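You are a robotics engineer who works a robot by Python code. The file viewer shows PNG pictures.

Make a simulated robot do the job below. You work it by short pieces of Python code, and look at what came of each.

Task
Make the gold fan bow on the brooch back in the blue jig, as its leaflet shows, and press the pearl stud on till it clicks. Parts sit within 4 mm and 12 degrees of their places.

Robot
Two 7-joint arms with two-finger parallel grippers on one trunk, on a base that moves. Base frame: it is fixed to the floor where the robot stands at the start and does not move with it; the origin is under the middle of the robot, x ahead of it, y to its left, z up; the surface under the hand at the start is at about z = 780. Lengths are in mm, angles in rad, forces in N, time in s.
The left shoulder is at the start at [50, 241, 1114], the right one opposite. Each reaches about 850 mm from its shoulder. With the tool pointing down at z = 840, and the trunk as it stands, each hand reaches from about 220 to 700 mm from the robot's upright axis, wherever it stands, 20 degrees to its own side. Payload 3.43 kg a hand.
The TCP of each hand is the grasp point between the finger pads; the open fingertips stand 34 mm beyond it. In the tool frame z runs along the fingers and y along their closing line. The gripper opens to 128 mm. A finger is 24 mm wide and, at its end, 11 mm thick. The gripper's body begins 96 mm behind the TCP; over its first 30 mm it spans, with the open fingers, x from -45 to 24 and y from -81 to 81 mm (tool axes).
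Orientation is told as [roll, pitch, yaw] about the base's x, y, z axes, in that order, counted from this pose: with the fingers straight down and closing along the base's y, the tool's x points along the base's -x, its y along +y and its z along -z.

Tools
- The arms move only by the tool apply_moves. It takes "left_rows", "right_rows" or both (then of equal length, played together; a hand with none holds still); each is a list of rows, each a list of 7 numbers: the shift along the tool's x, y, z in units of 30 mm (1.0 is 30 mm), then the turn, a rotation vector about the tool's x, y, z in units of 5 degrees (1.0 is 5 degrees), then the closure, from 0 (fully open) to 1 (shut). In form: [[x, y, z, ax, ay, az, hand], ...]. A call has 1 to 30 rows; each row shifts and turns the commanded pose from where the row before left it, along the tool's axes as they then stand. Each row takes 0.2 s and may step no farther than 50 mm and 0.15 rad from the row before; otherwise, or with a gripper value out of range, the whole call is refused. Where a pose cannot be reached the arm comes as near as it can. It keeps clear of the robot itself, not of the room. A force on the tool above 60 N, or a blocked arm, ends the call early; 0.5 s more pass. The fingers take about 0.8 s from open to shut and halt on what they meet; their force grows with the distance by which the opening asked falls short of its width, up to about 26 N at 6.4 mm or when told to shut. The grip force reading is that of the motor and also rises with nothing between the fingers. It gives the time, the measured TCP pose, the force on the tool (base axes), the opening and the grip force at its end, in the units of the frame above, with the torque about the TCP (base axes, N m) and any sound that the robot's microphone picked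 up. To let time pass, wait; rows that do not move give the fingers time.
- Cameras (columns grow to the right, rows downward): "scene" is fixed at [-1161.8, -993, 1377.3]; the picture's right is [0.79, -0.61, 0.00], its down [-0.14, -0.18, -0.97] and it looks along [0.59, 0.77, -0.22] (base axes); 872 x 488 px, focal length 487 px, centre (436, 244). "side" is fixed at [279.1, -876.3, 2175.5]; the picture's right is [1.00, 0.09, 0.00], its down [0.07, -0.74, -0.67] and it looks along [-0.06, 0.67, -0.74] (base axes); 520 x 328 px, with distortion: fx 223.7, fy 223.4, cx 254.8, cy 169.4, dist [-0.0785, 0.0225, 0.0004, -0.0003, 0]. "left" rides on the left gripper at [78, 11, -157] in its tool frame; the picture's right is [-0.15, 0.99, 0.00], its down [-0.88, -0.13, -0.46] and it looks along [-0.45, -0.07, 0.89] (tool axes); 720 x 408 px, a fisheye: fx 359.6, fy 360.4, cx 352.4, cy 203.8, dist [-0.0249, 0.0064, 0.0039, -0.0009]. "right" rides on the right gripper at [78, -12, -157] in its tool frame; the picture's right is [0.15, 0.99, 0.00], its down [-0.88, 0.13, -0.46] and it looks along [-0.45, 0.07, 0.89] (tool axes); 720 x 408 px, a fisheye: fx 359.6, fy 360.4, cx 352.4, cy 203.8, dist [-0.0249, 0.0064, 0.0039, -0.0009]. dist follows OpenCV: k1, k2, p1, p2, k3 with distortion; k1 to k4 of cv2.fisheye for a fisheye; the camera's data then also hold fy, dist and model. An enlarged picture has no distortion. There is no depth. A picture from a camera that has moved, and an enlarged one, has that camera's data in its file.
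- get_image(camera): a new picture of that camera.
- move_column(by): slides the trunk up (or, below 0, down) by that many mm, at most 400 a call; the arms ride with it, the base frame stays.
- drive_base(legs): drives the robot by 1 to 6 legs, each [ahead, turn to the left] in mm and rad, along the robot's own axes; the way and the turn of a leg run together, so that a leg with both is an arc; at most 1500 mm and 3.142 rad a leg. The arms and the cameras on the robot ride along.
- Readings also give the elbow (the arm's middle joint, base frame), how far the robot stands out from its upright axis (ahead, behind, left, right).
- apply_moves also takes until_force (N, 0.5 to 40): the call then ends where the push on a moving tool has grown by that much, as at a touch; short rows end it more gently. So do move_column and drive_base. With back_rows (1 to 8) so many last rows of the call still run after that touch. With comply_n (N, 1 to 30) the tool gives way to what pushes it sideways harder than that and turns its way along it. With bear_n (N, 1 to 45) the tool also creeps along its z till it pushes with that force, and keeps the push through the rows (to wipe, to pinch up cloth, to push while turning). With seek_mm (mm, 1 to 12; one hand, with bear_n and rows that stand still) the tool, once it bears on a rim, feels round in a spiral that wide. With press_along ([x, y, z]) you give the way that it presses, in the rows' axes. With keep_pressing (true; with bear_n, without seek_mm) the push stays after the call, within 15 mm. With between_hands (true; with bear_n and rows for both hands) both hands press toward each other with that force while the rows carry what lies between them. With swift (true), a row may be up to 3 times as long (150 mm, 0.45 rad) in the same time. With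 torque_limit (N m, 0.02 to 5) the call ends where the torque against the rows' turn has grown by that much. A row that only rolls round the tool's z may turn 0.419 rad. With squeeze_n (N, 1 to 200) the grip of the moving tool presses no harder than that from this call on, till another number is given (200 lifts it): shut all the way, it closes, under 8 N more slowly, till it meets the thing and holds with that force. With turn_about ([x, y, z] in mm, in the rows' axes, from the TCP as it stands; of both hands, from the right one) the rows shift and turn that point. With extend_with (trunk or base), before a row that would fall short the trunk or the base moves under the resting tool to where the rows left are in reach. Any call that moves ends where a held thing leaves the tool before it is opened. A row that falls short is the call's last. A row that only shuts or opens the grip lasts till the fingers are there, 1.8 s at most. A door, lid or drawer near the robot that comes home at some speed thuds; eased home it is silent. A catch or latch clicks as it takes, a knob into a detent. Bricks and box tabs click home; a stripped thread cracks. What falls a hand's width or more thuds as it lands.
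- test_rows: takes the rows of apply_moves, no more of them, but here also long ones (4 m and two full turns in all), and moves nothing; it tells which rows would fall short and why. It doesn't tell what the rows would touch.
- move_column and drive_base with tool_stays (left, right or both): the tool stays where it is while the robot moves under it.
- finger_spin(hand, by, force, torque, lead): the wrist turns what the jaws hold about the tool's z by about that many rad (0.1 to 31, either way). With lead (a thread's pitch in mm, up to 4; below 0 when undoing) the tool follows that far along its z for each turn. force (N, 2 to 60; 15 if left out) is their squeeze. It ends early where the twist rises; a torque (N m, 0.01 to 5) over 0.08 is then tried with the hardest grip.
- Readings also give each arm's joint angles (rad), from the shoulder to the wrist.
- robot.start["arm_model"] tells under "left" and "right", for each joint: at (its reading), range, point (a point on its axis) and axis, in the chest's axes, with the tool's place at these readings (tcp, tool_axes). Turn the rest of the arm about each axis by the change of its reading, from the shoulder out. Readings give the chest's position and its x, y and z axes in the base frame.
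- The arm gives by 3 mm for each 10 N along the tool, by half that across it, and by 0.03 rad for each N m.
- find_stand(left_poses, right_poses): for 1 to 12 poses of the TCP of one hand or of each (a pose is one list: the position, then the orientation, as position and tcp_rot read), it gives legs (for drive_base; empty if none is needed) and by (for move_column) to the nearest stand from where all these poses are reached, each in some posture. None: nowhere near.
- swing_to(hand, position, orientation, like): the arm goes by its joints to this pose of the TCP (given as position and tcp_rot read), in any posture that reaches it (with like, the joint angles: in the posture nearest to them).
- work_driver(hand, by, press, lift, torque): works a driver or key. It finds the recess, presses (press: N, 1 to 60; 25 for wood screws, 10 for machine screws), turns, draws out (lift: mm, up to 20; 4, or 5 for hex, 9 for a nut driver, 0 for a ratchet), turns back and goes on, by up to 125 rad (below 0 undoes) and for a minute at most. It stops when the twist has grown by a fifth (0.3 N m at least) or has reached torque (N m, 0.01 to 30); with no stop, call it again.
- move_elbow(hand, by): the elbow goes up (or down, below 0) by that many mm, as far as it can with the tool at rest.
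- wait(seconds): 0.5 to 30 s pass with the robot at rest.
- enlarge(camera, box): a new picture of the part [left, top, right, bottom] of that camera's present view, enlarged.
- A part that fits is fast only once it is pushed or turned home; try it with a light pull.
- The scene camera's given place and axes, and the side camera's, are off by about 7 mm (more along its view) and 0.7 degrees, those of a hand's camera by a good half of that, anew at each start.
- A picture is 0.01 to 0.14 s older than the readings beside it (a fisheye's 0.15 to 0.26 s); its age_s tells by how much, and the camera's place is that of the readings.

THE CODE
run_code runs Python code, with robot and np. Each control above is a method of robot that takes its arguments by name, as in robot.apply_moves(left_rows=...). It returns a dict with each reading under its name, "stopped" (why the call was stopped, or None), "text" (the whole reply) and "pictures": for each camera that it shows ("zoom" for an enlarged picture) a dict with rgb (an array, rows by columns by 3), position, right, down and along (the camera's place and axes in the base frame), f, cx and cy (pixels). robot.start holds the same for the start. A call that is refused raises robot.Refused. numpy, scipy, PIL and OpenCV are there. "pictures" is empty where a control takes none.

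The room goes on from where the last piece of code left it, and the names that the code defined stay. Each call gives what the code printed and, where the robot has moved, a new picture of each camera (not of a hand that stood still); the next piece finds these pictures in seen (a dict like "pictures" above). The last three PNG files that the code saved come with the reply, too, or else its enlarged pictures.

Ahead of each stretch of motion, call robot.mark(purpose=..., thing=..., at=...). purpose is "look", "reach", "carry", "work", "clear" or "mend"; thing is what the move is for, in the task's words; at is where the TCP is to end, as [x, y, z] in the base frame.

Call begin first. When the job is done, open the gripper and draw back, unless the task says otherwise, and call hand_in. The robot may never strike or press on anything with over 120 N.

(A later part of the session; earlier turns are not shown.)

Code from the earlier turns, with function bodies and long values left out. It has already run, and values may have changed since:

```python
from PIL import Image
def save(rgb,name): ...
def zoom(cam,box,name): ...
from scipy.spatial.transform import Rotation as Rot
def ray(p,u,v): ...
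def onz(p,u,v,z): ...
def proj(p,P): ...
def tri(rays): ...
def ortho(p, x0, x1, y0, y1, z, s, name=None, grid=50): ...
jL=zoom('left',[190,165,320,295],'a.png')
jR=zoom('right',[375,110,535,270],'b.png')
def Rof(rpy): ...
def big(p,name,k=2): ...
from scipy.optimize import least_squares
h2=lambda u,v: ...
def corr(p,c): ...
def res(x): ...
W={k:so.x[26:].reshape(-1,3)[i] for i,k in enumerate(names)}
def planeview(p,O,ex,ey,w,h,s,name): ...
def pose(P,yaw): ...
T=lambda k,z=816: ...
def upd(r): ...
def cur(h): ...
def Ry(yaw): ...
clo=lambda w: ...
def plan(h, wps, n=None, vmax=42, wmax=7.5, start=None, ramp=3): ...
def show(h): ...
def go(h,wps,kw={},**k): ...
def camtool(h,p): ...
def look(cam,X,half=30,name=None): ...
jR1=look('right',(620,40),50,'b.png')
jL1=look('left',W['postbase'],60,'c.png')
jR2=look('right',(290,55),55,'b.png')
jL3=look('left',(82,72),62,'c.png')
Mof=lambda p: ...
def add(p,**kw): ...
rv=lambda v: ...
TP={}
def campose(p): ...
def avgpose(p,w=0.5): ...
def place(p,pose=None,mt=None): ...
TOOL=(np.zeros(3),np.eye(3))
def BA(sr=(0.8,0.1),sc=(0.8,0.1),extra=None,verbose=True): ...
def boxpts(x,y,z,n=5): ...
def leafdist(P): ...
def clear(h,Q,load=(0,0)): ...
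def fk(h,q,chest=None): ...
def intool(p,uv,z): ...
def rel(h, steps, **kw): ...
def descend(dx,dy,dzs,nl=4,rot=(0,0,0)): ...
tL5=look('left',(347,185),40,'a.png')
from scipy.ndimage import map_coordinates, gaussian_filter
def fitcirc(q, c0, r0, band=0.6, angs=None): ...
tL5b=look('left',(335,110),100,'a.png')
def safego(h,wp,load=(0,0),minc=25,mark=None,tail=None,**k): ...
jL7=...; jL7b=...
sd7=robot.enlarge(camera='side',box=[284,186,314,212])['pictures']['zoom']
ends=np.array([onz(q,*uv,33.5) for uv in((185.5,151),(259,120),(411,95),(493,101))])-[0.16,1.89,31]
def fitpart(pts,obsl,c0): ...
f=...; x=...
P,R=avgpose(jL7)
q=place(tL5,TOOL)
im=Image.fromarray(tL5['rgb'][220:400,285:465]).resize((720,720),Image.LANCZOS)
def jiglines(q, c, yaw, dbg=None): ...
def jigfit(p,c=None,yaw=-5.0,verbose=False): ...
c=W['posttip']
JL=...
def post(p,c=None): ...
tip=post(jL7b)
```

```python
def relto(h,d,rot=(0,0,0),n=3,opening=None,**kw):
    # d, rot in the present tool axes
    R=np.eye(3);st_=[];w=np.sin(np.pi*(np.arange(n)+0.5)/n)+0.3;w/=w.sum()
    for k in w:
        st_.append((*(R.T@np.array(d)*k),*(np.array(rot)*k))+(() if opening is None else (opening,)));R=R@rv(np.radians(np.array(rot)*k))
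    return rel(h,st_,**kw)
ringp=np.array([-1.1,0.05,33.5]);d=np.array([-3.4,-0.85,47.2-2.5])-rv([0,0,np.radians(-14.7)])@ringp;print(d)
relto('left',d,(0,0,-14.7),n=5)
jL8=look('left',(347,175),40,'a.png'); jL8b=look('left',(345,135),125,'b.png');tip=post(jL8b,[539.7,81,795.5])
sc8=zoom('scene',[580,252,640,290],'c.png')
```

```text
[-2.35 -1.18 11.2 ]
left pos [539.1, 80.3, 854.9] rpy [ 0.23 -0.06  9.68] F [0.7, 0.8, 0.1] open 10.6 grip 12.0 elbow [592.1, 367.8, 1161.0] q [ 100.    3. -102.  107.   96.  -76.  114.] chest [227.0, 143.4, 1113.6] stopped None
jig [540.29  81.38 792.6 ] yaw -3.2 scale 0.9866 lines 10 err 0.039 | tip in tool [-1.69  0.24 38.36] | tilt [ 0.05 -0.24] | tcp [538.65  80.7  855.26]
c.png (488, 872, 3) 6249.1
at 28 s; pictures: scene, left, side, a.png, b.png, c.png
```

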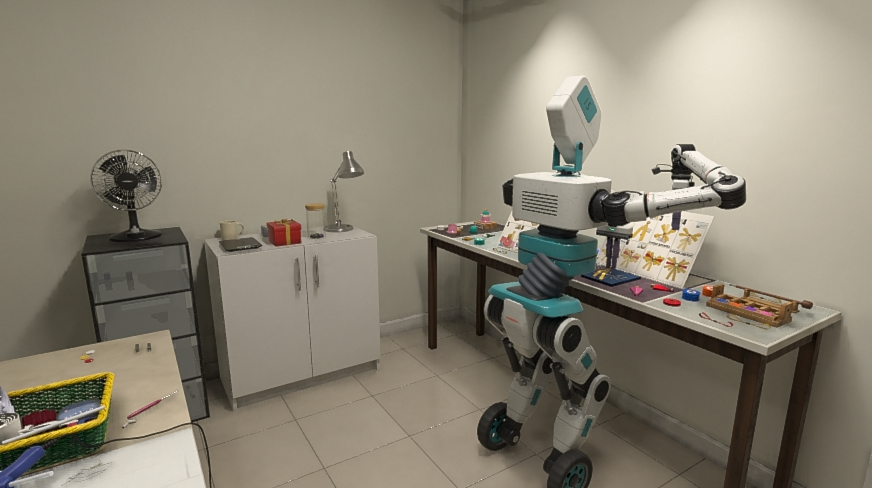

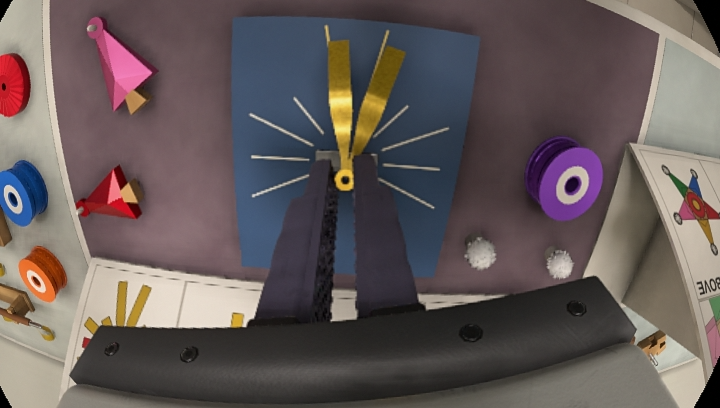

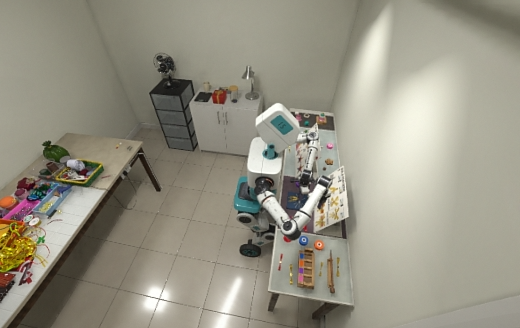

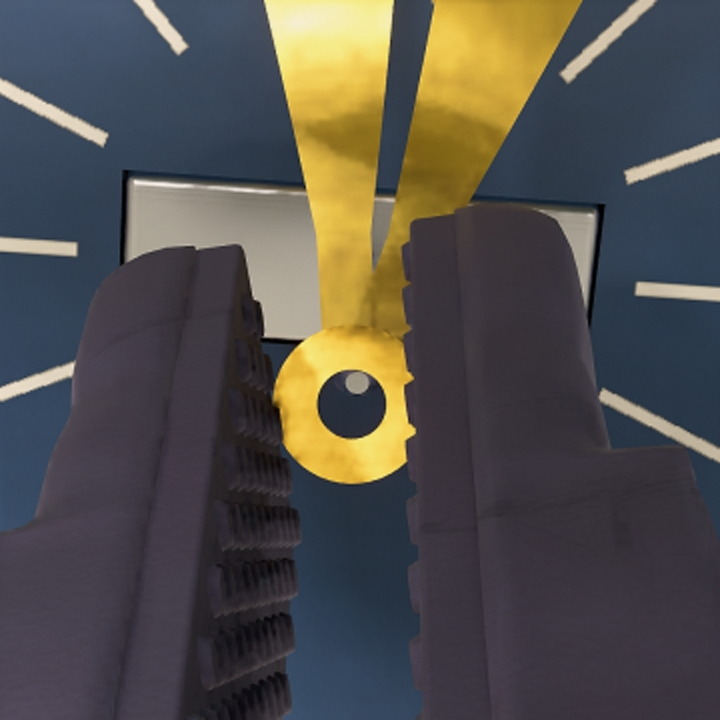

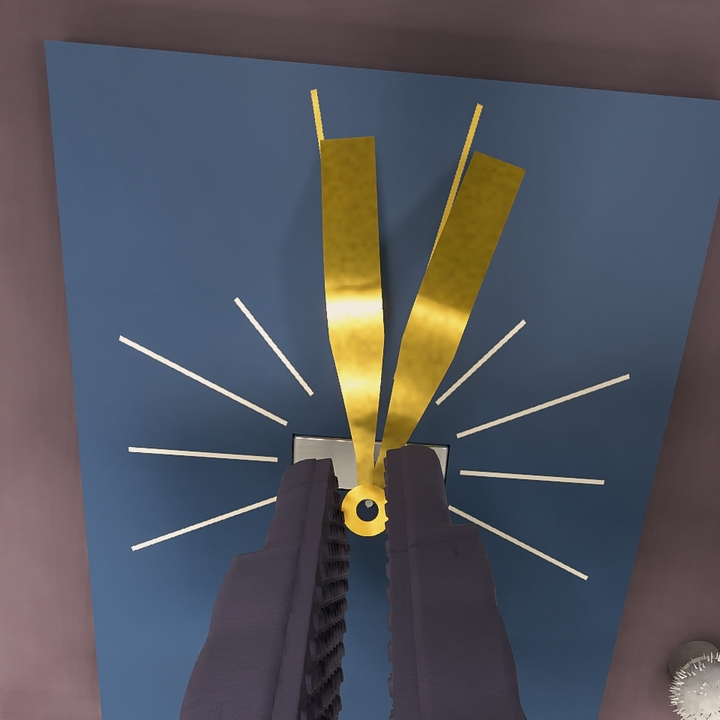

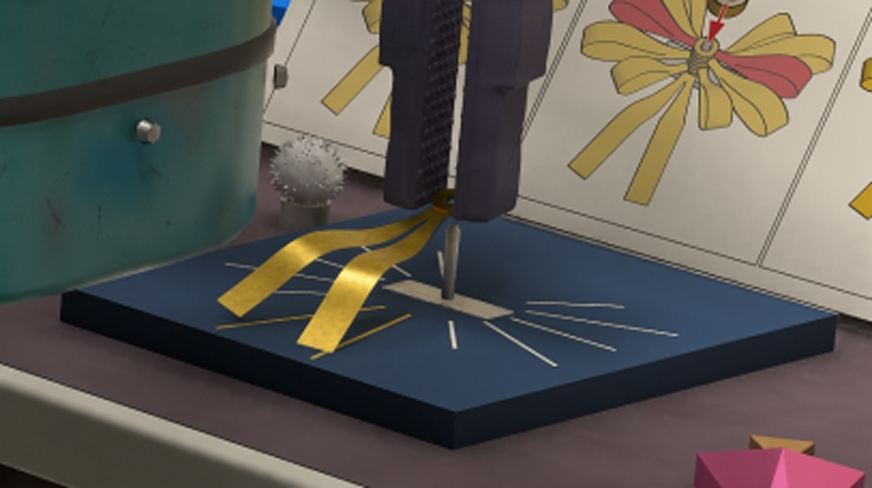

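```python
print(jL8b.get('age_s'),jL8b['base'].get('age_s'))
jL8=look('left',(347,175),40,'a.png'); jL8b=look('left',(345,135),125,'b.png');tip=post(jL8b,[539.7,81,795.5]);print(jL8b.get('age_s'),jL8b['base'].get('age_s'))
r=robot.get_image(camera='left');print(r['text']);print(*camtool('left',r['pictures']['left']))
```

```text
0.221 0.221
jig [540.3   81.38 792.58] yaw -3.2 scale 0.9865 lines 10 err 0.039 | tip in tool [-1.7   0.24 38.38] | tilt [ 0.05 -0.24] | tcp [538.65  80.7  855.26]
0.221 0.221
taken
[  78.69   12.36 -157.73] [-27.07   0.02  98.55]
at 28 s; pictures: a.png, b.png
```

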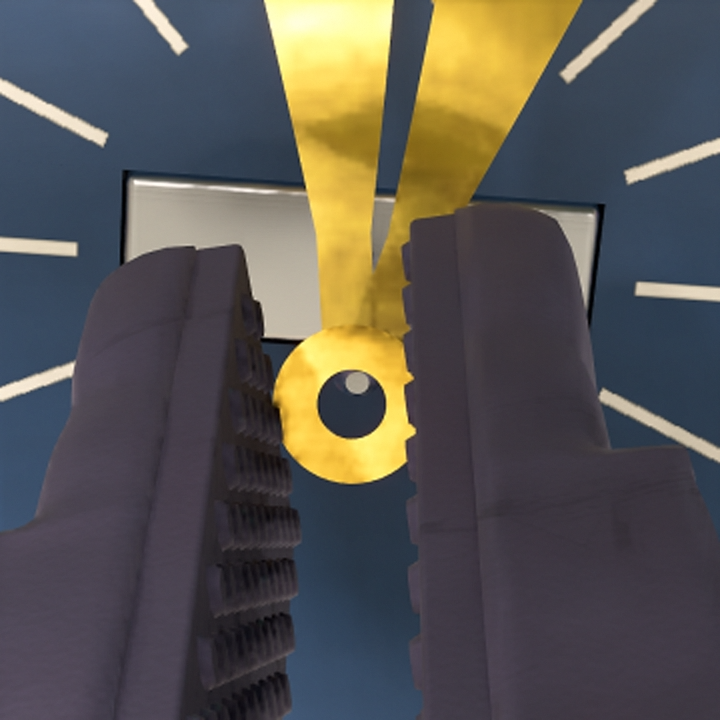

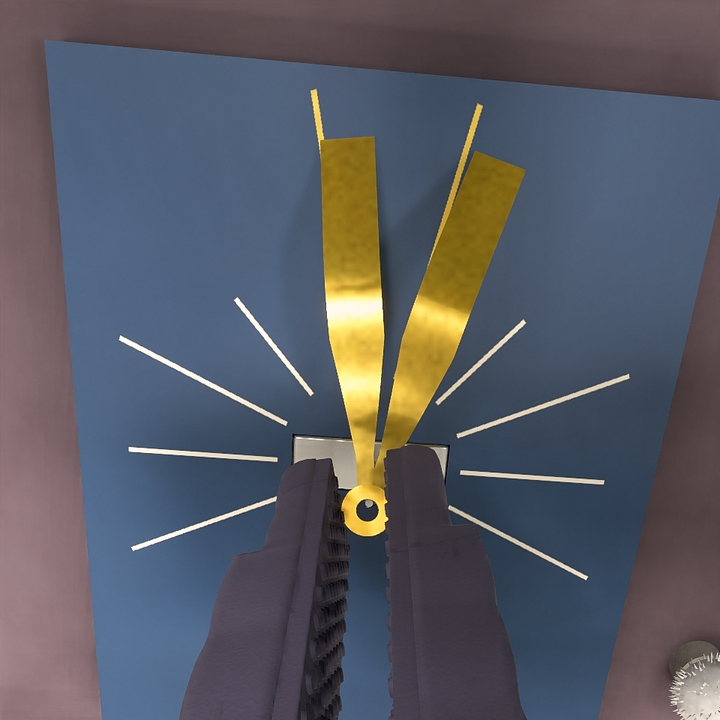

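```python
upd(robot.wait(seconds=0.5));show('left')
jL8=look('left',(347,175),40,'a.png'); jL8b=look('left',(345,135),125,'b.png');tip=post(jL8b,[539.7,81,795.5])
sc8=zoom('scene',[580,252,640,290],'c.png')
```

```text
left pos [539.2, 80.3, 854.8] rpy [ 0.23 -0.06  9.68] F [-0.2, -0.7, 0.5] open 10.6 grip 12.4 elbow [591.0, 366.9, 1162.4] q [ 100.    3. -102.  107.   96.  -76.  114.] chest [227.1, 143.4, 1113.6] stopped None
jig [539.88  80.58 794.13] yaw -5.17 scale 0.9936 lines 10 err 0.04 | tip in tool [-1.02 -0.45 36.77] | tilt [ 0.04 -0.21] | tcp [538.79  80.72 855.2 ]
c.png (488, 872, 3) 6249.1
at 29 s; pictures: scene, side, a.png, b.png, c.png
```

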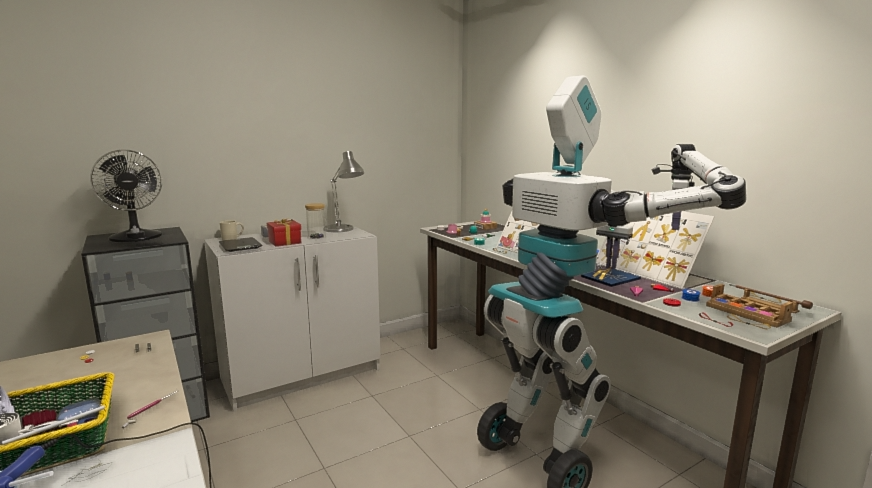

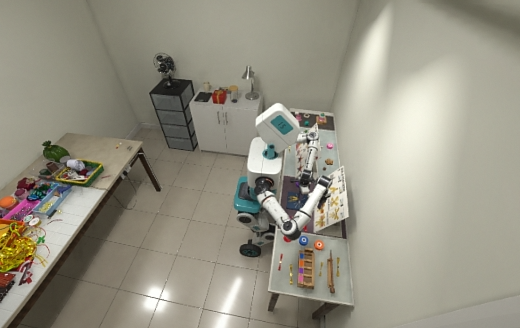

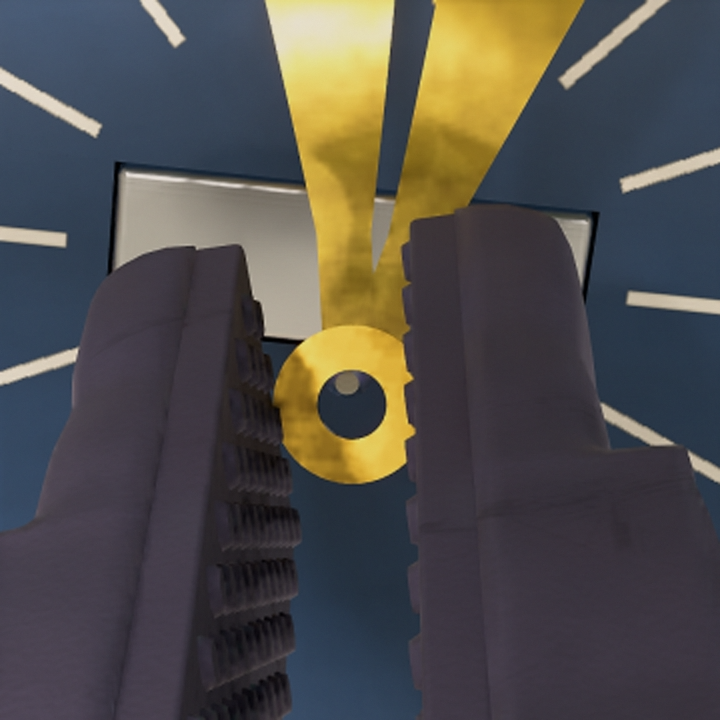

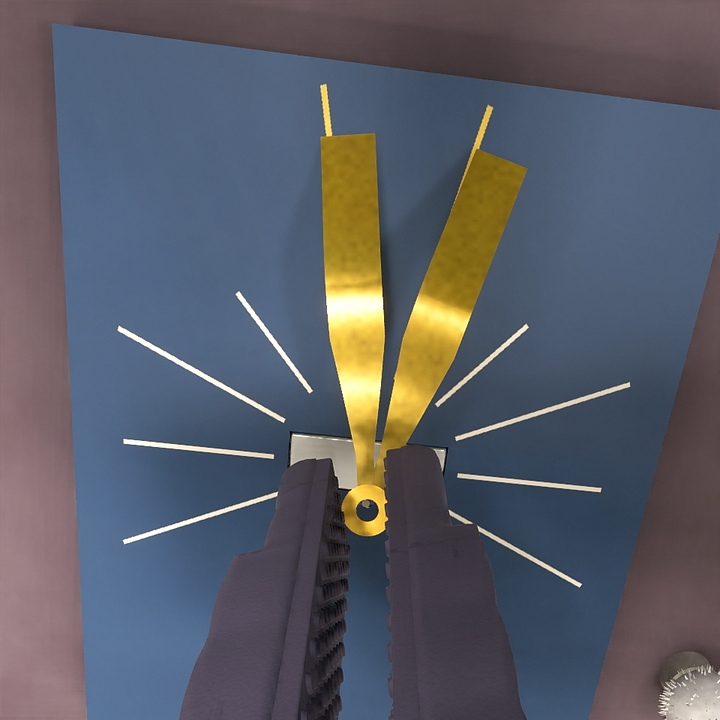

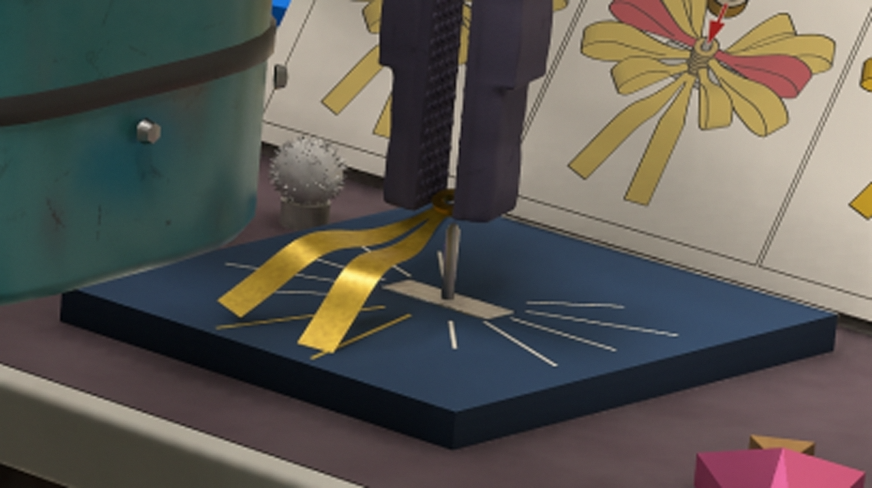

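```python
print(intool(jL8,(352,404.5),31.1),intool(jL8,(347,383),36.8))
x,f=fitpart(list(ends)+[np.zeros(3)],[(jL8b,(321,137)),(jL8b,(374,133)),(jL8b,(477,149.5)),(jL8b,(526.5,168)),(jL8,(352,404.5))],np.array([-0.9,0,31]))
print(x[:3],Rot.from_rotvec(x[3:]).as_euler('YZX',degrees=True))
r=rel('left',[(0.3,-0.5,1.5,0,0,-0.7),(0,0,1.5),(0,0,1.5),(0,0,1.5),(0,0,2),(0,0,2.5),(0,0,3),(0,0,3),(0,0,3),(0,0,3),(0,0,2),(0,0,1.3),(0,0,0)],until_force=4)
jL9=look('left',(347,175),40,'a.png'); jL9b=look('left',(345,135),125,'b.png');tip=post(jL9b,[539.7,81,794.1])
sc8=zoom('scene',[580,252,640,290],'c.png')
```

```text
[-0.66  0.1  31.1 ] [-1.25 -0.43 36.8 ]
[-0.65  0.1  31.1 ] [-21.7   16.6    1.27]
left pos [538.7, 77.7, 833.6] rpy [ 0.06 -0.06 10.37] F [0.3, -0.3, 0.8] open 5.9 grip 12.7 elbow [594.5, 365.2, 1148.2] q [  97.    2. -104.  106.   93.  -75.  115.] chest [227.0, 143.4, 1113.5] stopped stopped in row 12 (left hand): the held thing left the tool; the commanded pose is now the measured one
jig [539.9   80.89 795.14] yaw -5.17 scale 1.0054 lines 8 err 0.036 | tip in tool [-1.76  1.54 14.23] | tilt [ 0.04 -0.09] | tcp [538.44  79.04 833.66]
c.png (488, 872, 3) 6249.1
at 32 s; pictures: scene, left, side, a.png, b.png, c.png
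```

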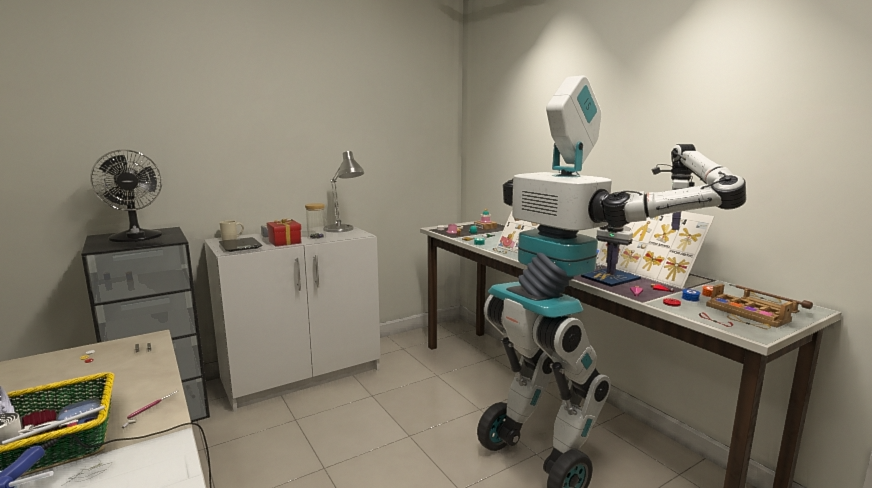

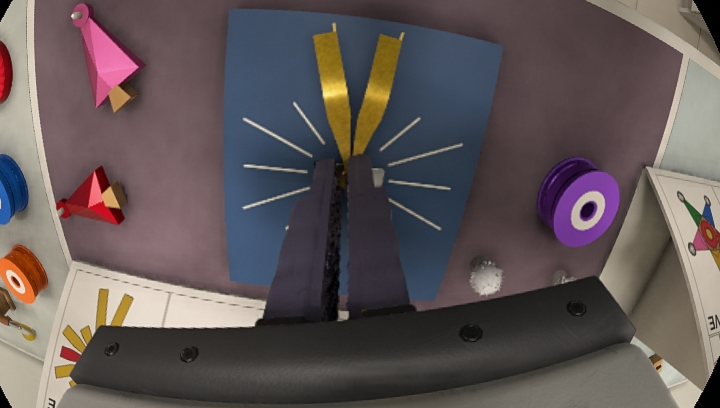

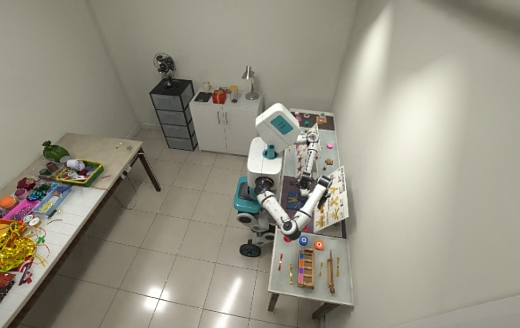

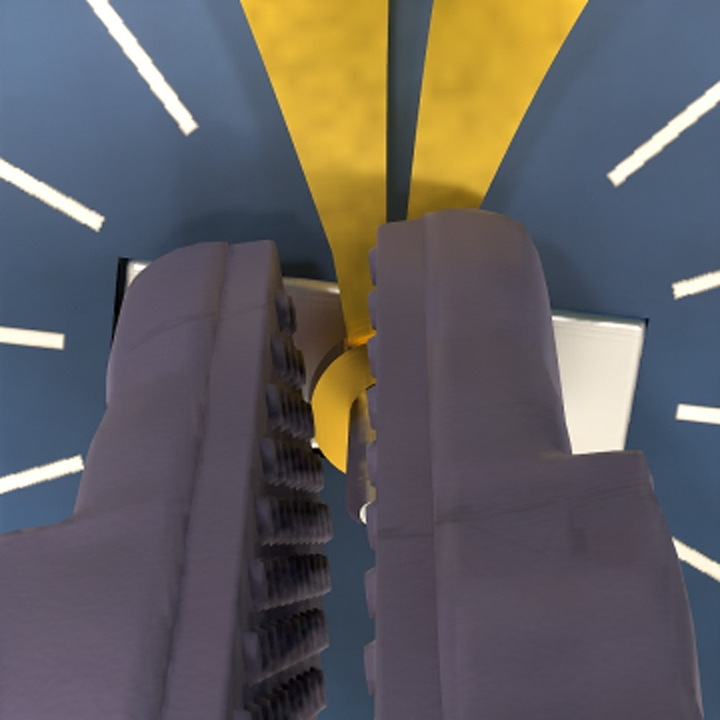

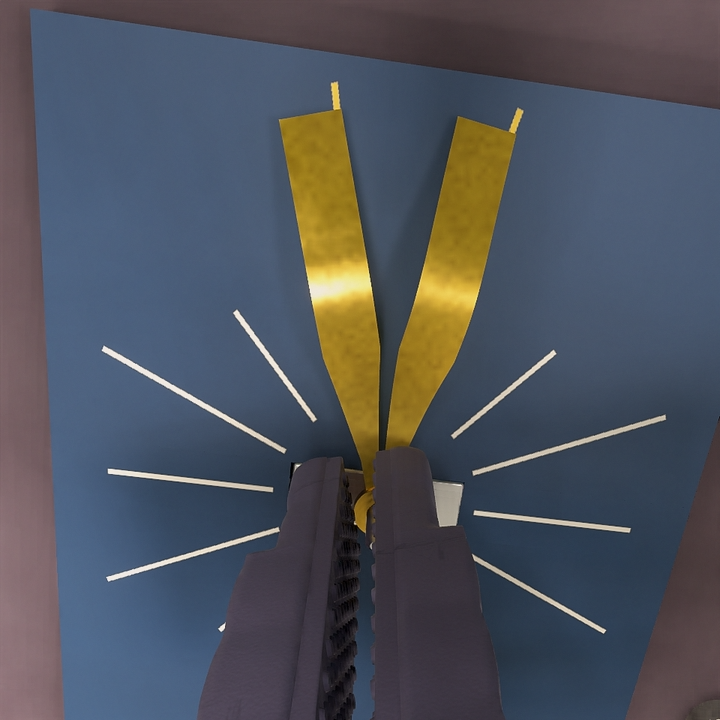

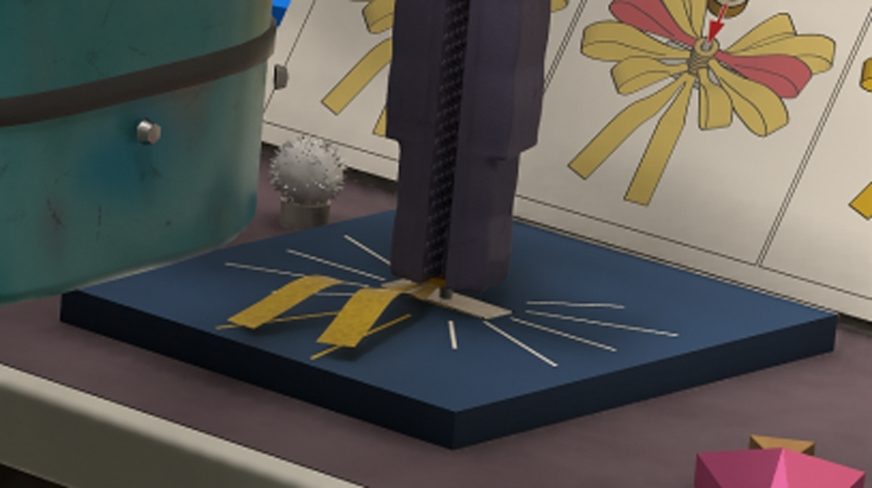

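```python
robot.mark(purpose='clear',thing='gold tails',at=[539,80,880])
r=rel('left',[(0,0,0,0,0,0,22),(0,0,0),(0,0,-8),(0,0,-16),(0,0,-16),(0,0,-6),(0,0,0)])
jL10=look('left',(347,160),40,'a.png'); jL10b=look('left',(345,125),125,'b.png');tip=post(jL10b,[539.7,81,794.1])
sc8=zoom('scene',[580,252,640,290],'c.png')
```

```text
left pos [537.9, 78.8, 879.3] rpy [ 0.06 -0.17 10.37] F [-0.5, 0.0, 0.1] open 22.1 grip 0.0 elbow [591.6, 369.4, 1167.9] q [101.   3. -99. 107.  98. -79. 114.] chest [227.0, 143.4, 1113.6] stopped None
jig [539.51  81.07 796.67] yaw -5.23 scale 1.0109 lines 8 err 0.043 | tip in tool [-0.87  1.96 58.26] | tilt [ 0.15 -0.08] | tcp [538.87  78.88 879.22]
c.png (488, 872, 3) 6249.1
at 34 s; pictures: scene, left, side, a.png, b.png, c.png
```

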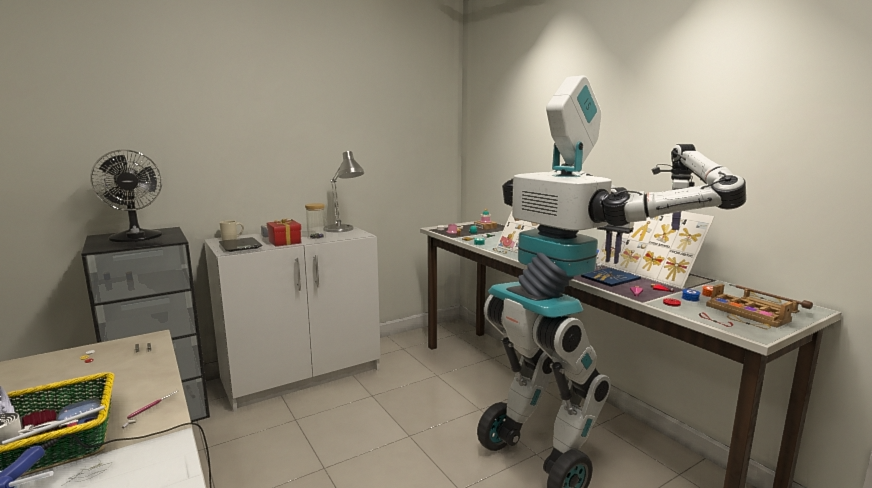

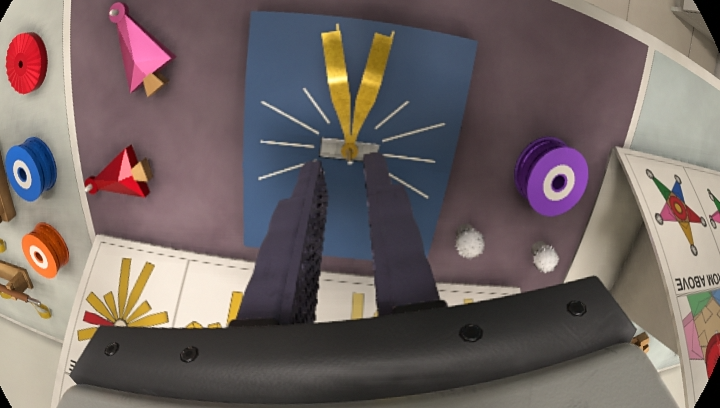

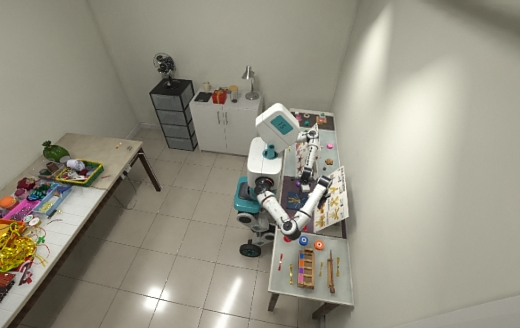

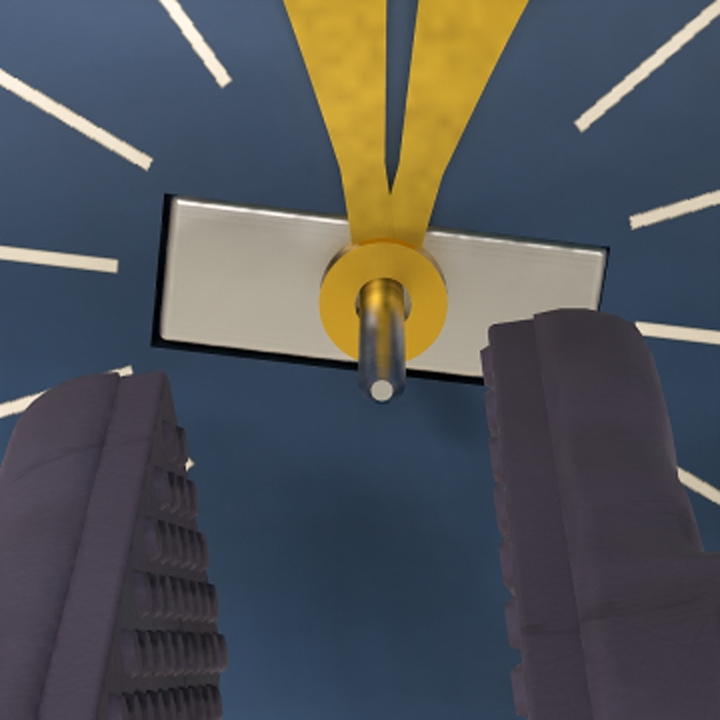

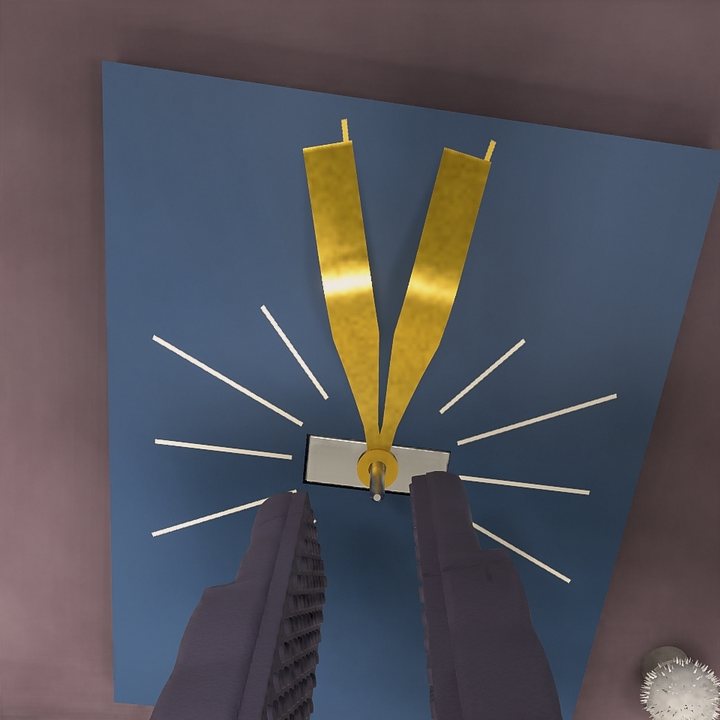

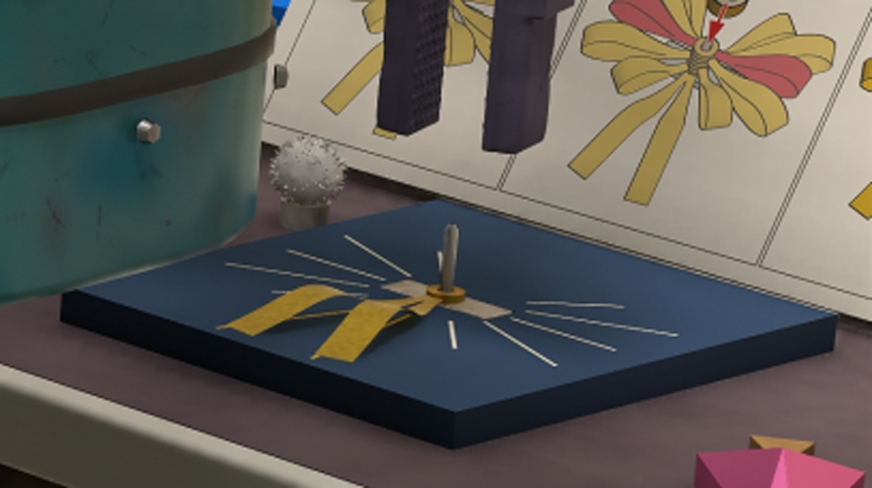

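```python
def settle(): upd(robot.wait(seconds=0.5))
def u2(a): return np.array([np.cos(np.radians(a)),np.sin(np.radians(a)),0])
g=W['shortL']+40*u2(-90.3)+[0.8,0,0];print(g)
wp=[(540,150,930,0,24),(541,350,970,-38,24),(508,545,940,-76,24),(g[0],g[1],885,-90.3,24),(g[0],g[1],848,-90.3,24)]
if safego('left',wp,mark=('reach','short gold loop',[g[0],g[1],818]),tail=30,vmax=46):
    settle();shL11=look('left',(345,125),110,'a.png')
    q=place(shL11);c=fitcirc(q,[*W['shortL'][:2],782.4],5.9,2);print(c,avgpose(shL11)[0])
    c=c[0];ortho(q,c[0]-30,c[0]+30,c[1]-60,c[1]+60,790,8,'b.png',5)
```

```text
[477.73 612.74 784.13]
18 [112. 124. 100.  74.  59.  36.  31.  31.  30.  31.  34.  37.  41.  46.  51.  49.  36.  28.] every row is in reach
left pos [477.4, 612.3, 849.8] rpy [ -0.17  -0.11 -90.18] F [0.5, -0.8, -0.2] open 24.8 grip 0.1 elbow [185.3, 674.8, 1094.7] q [  98.  114. -102.  128.   85.  -89.  -74.] chest [227.0, 143.3, 1113.4] stopped None
(array([478.92, 651.98, 782.4 ]), np.float64(11.865), 0.019) [477.59 611.33 849.42]
at 38 s; pictures: scene, left, side, a.png, b.png
```

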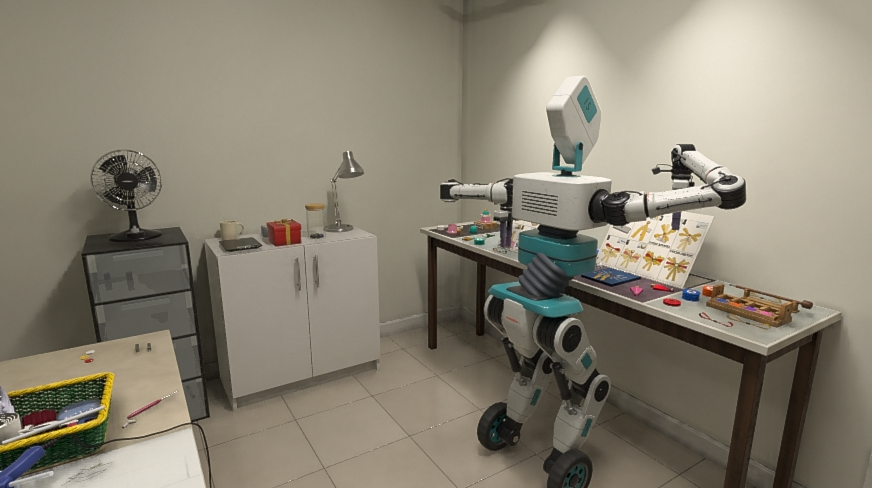

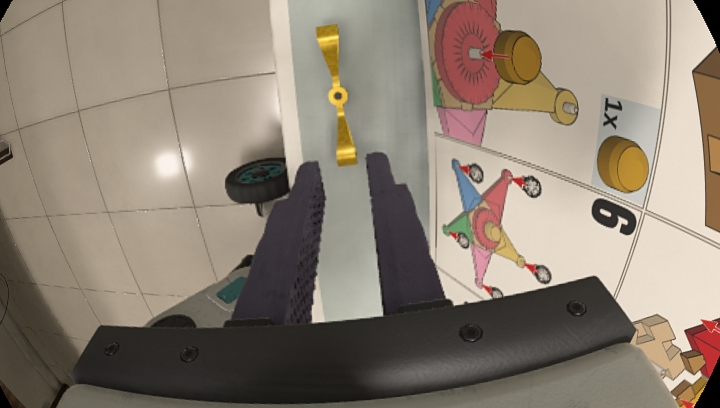

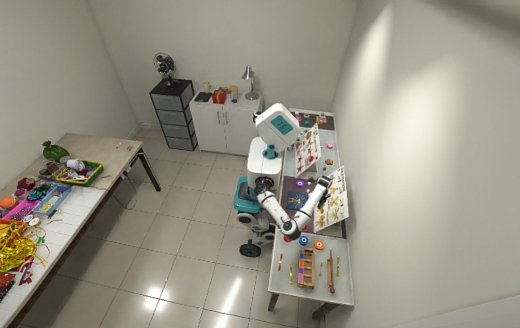

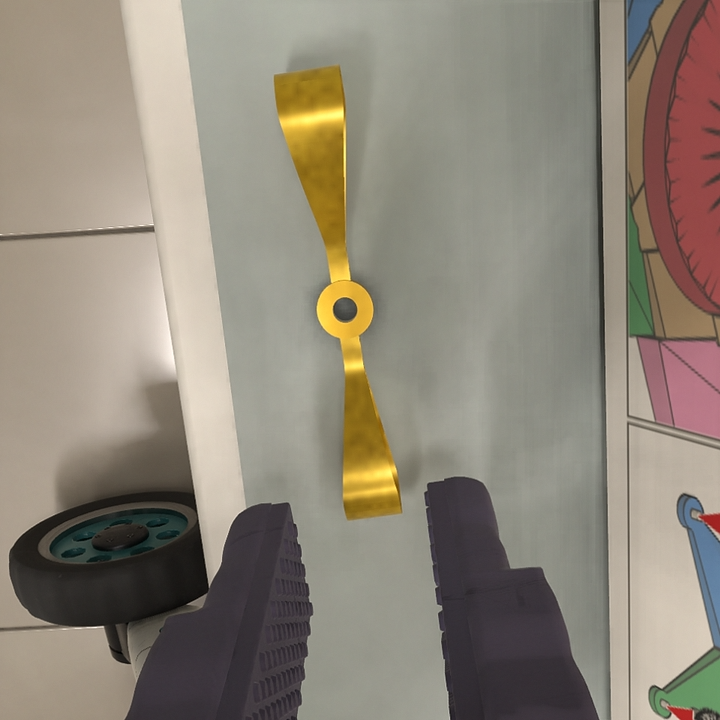

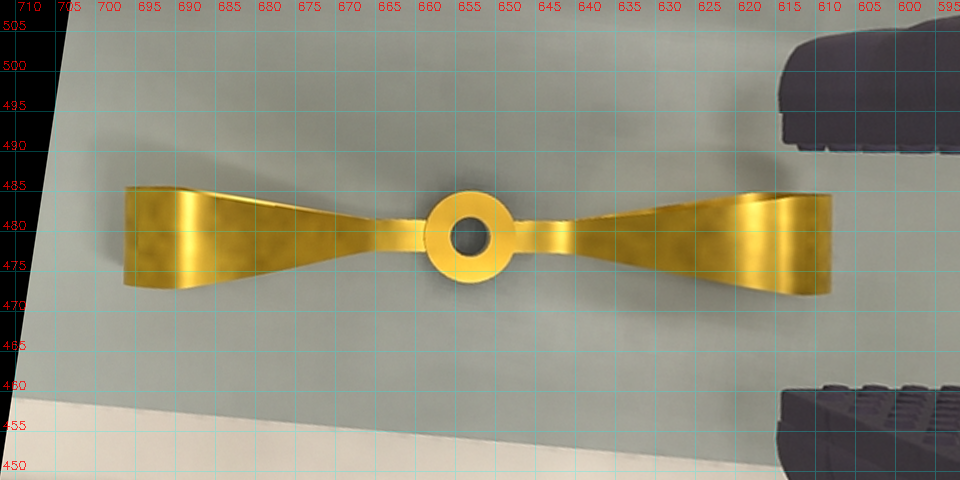

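```python
def toworld(h,p,T,yaw,n=5,level=0.0,**kw):
    P,R=avgpose(p);w=np.degrees(Rot.from_matrix(R.T@Ry(yaw)).as_rotvec());w[:2]*=level
    return relto(h,R.T@(np.array(T)-P),w,n=n,**kw)
toworld('left',shL11,(478.4,612.5,817.2),-90.55,n=5)
rel('left',[(0,0,0,0,0,0,0)],squeeze_n=10)
shL12=look('left',(345,125),110,'a.png')
q=place(shL12,TOOL);print(fitcirc(q,[39.5,0,35],5.9,2))
```

```text
left pos [477.4, 614.1, 816.0] rpy [ -0.17  -0.06 -90.58] F [0.1, -0.5, -0.1] open 24.8 grip 0.0 elbow [188.6, 678.7, 1099.6] q [  95.  113. -107.  127.   81.  -82.  -75.] chest [227.1, 143.4, 1113.4] stopped None
left pos [477.4, 614.2, 815.8] rpy [ -0.17  -0.06 -90.58] F [0.7, -0.6, -0.3] open 11.3 grip 11.1 elbow [188.6, 678.7, 1099.6] q [  95.  113. -107.  127.   81.  -82.  -75.] chest [227.1, 143.4, 1113.4] stopped None
(array([37.7,  0.3, 35. ]), np.float64(11.996), 0.008)
at 41 s; pictures: scene, left, side, a.png
```

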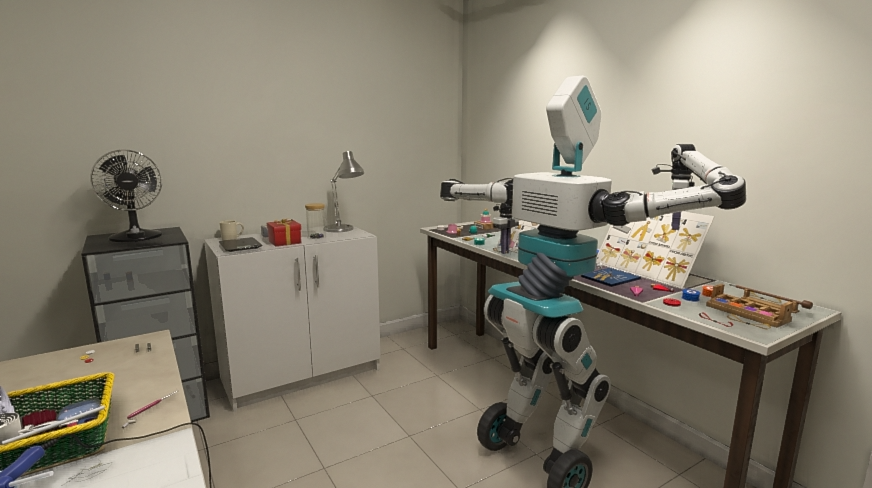

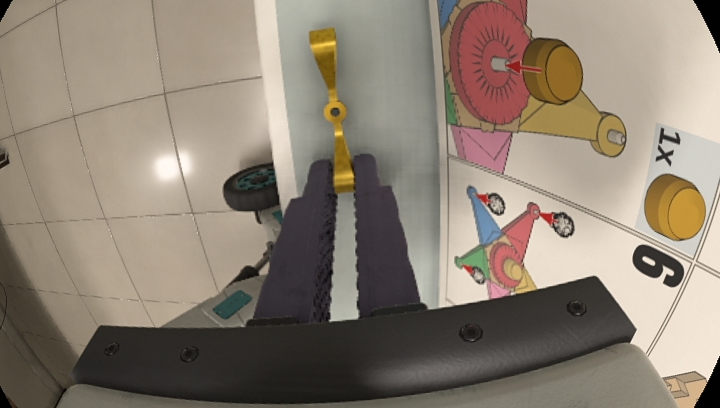

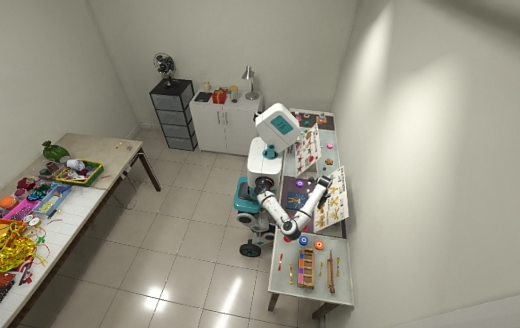

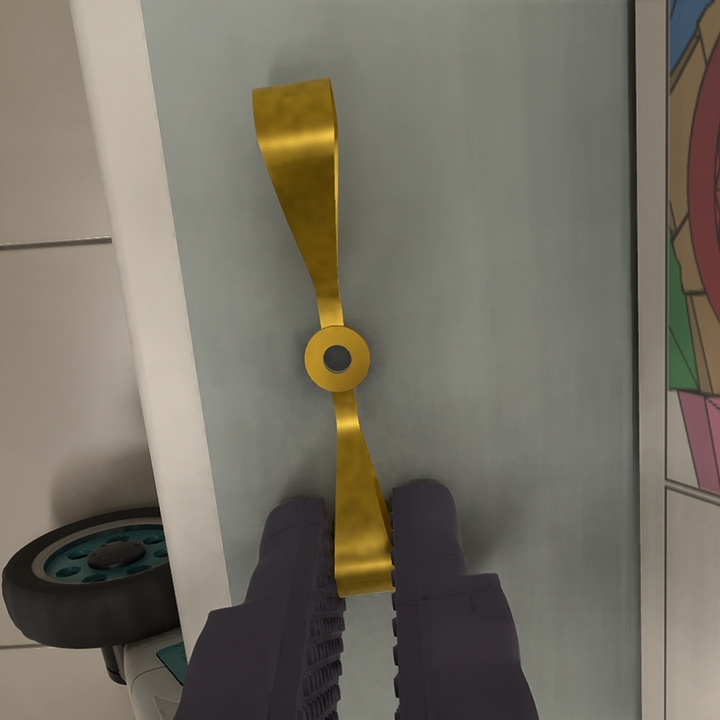

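```python
hp=look('left',(334,112),32);print(fitcirc(place(hp,TOOL),[37.7,0.3,34.3],5.9),fitcirc(place(hp,TOOL),[37.7,0.3,34.3],2.58,0.3))
POST=np.array([539.8,80.9,0]);T=POST-Ry(-46)@[37.8,0.3,0];print(T)
wp=[(477,612,875,-90,None),(508,545,940,-85,None),(541,350,965,-68,None),(560,130,935,-50,None),(T[0],T[1],900,-46,None),(T[0],T[1],866,-46,None)]
if safego('left',wp,(0,82),minc=18,mark=('carry','short gold loop',[T[0],T[1],834]),tail=35,vmax=42):
    settle();a=look('left',(334,112),32,'a.png');b=look('left',(340,120),120,'b.png');tip=post(b,[539.7,81,794.5])
    print(fitcirc(place(a,TOOL),[37.7,0.3,34.3],5.9,1.5));sc8=zoom('scene',[580,252,640,290],'c.png')
```

```text
(array([37.83,  0.38, 34.3 ]), np.float64(11.931), 0.012) (array([37.82,  0.37, 34.3 ]), np.float64(5.228), 0.009)
[565.84  53.5    0.  ]
19 [ 31.  44.  60.  60.  55.  50.  45.  41.  36.  31.  29.  43.  59.  81. 113. 106.  92.  78.  71.] every row is in reach
left pos [567.8, 52.6, 865.2] rpy [  0.11  -0.06 -46.24] F [-1.1, 0.4, -0.3] open 11.2 grip 11.0 elbow [590.1, 349.3, 1151.5] q [ 97.  -1. -99.  97.  96. -80.  52.] chest [227.1, 143.4, 1114.2] stopped None
jig [540.46  81.59 795.57] yaw -5.22 scale 1.0048 lines 9 err 0.033 | tip in tool [39.49 -0.09 45.29] | tilt [ 0.12 -0.15] | tcp [567.69  53.12 865.24]
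(array([37.74,  0.38, 34.3 ]), np.float64(11.942), 0.01)
c.png (488, 872, 3) 6249.1
at 46 s; pictures: scene, left, side, a.png, b.png, c.png
```

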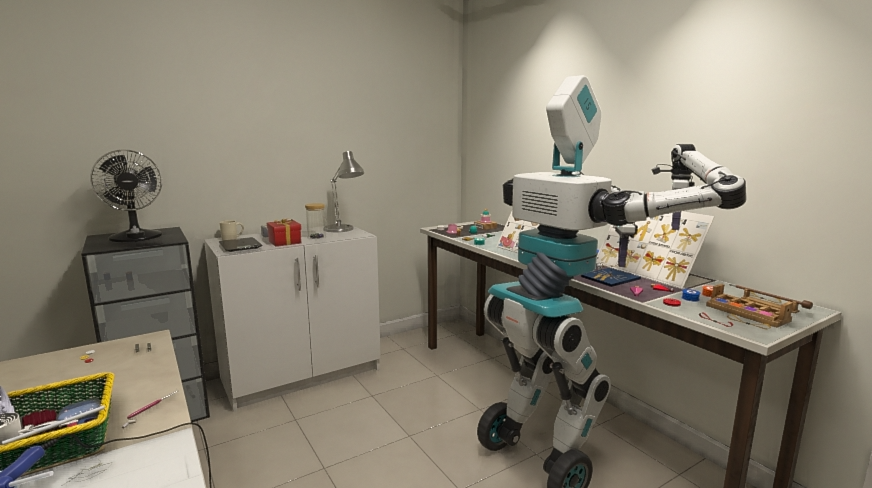

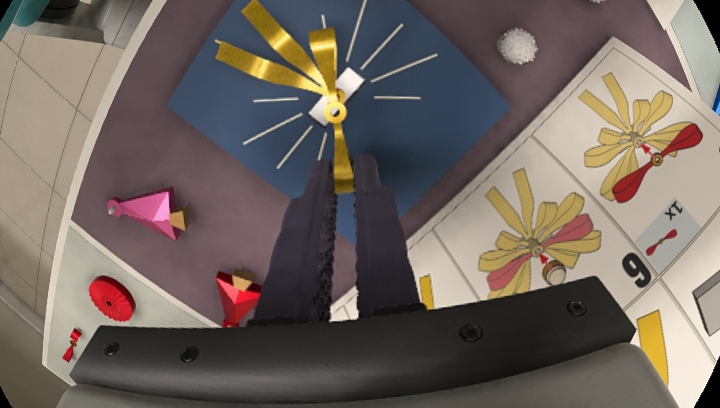

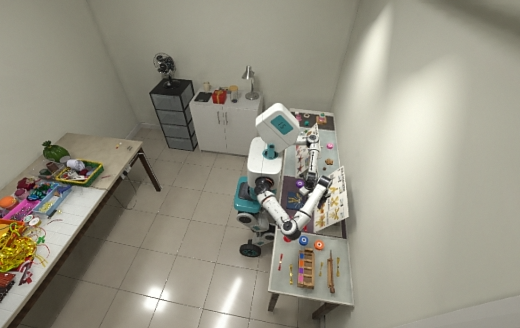

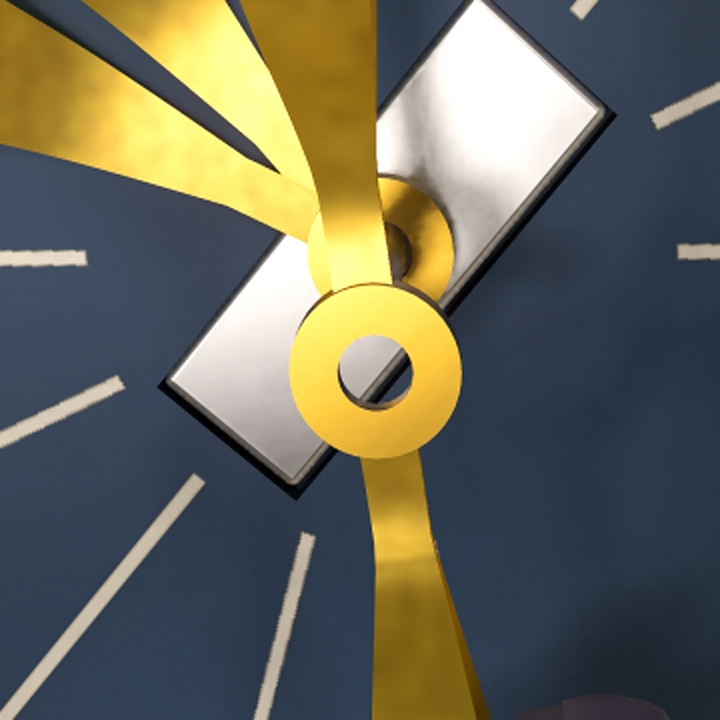

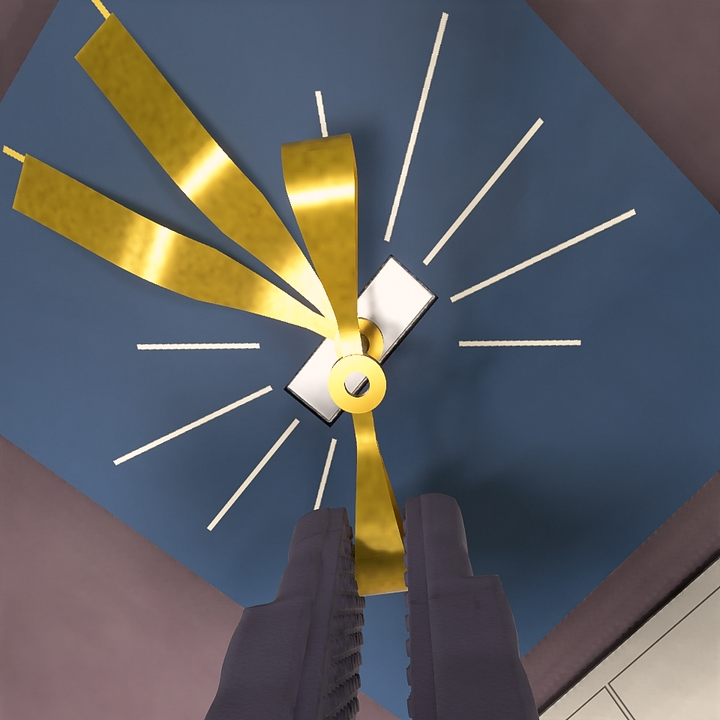

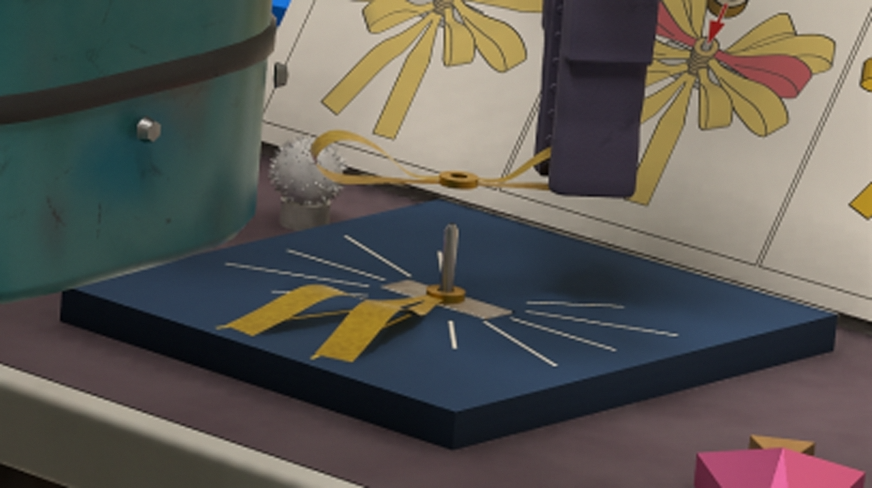

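```python
relto('left',(1.8,-0.3,7.2),n=3);settle()
a=look('left',(334,112),32,'a.png');b=look('left',(340,120),120);tip=post(b,[540,81,795]);print(fitcirc(place(a,TOOL),[37.7,0.3,34],5.9,1))
```

```text
left pos [565.3, 54.1, 857.7] rpy [  0.23  -0.06 -46.24] F [0.2, -0.3, -0.7] open 11.2 grip 11.1 elbow [590.7, 347.7, 1147.0] q [  96.   -1. -100.   98.   95.  -80.   53.] chest [227.1, 143.4, 1114.1] stopped None
jig [540.27  81.93 794.68] yaw -5.21 scale 0.9985 lines 8 err 0.033 | tip in tool [37.05  0.57 38.52] | tilt [ 0.11 -0.17] | tcp [565.36  54.76 857.57]
(array([37.82,  0.4 , 34.  ]), np.float64(11.917), 0.017)
at 47 s; pictures: scene, left, side, a.png
```

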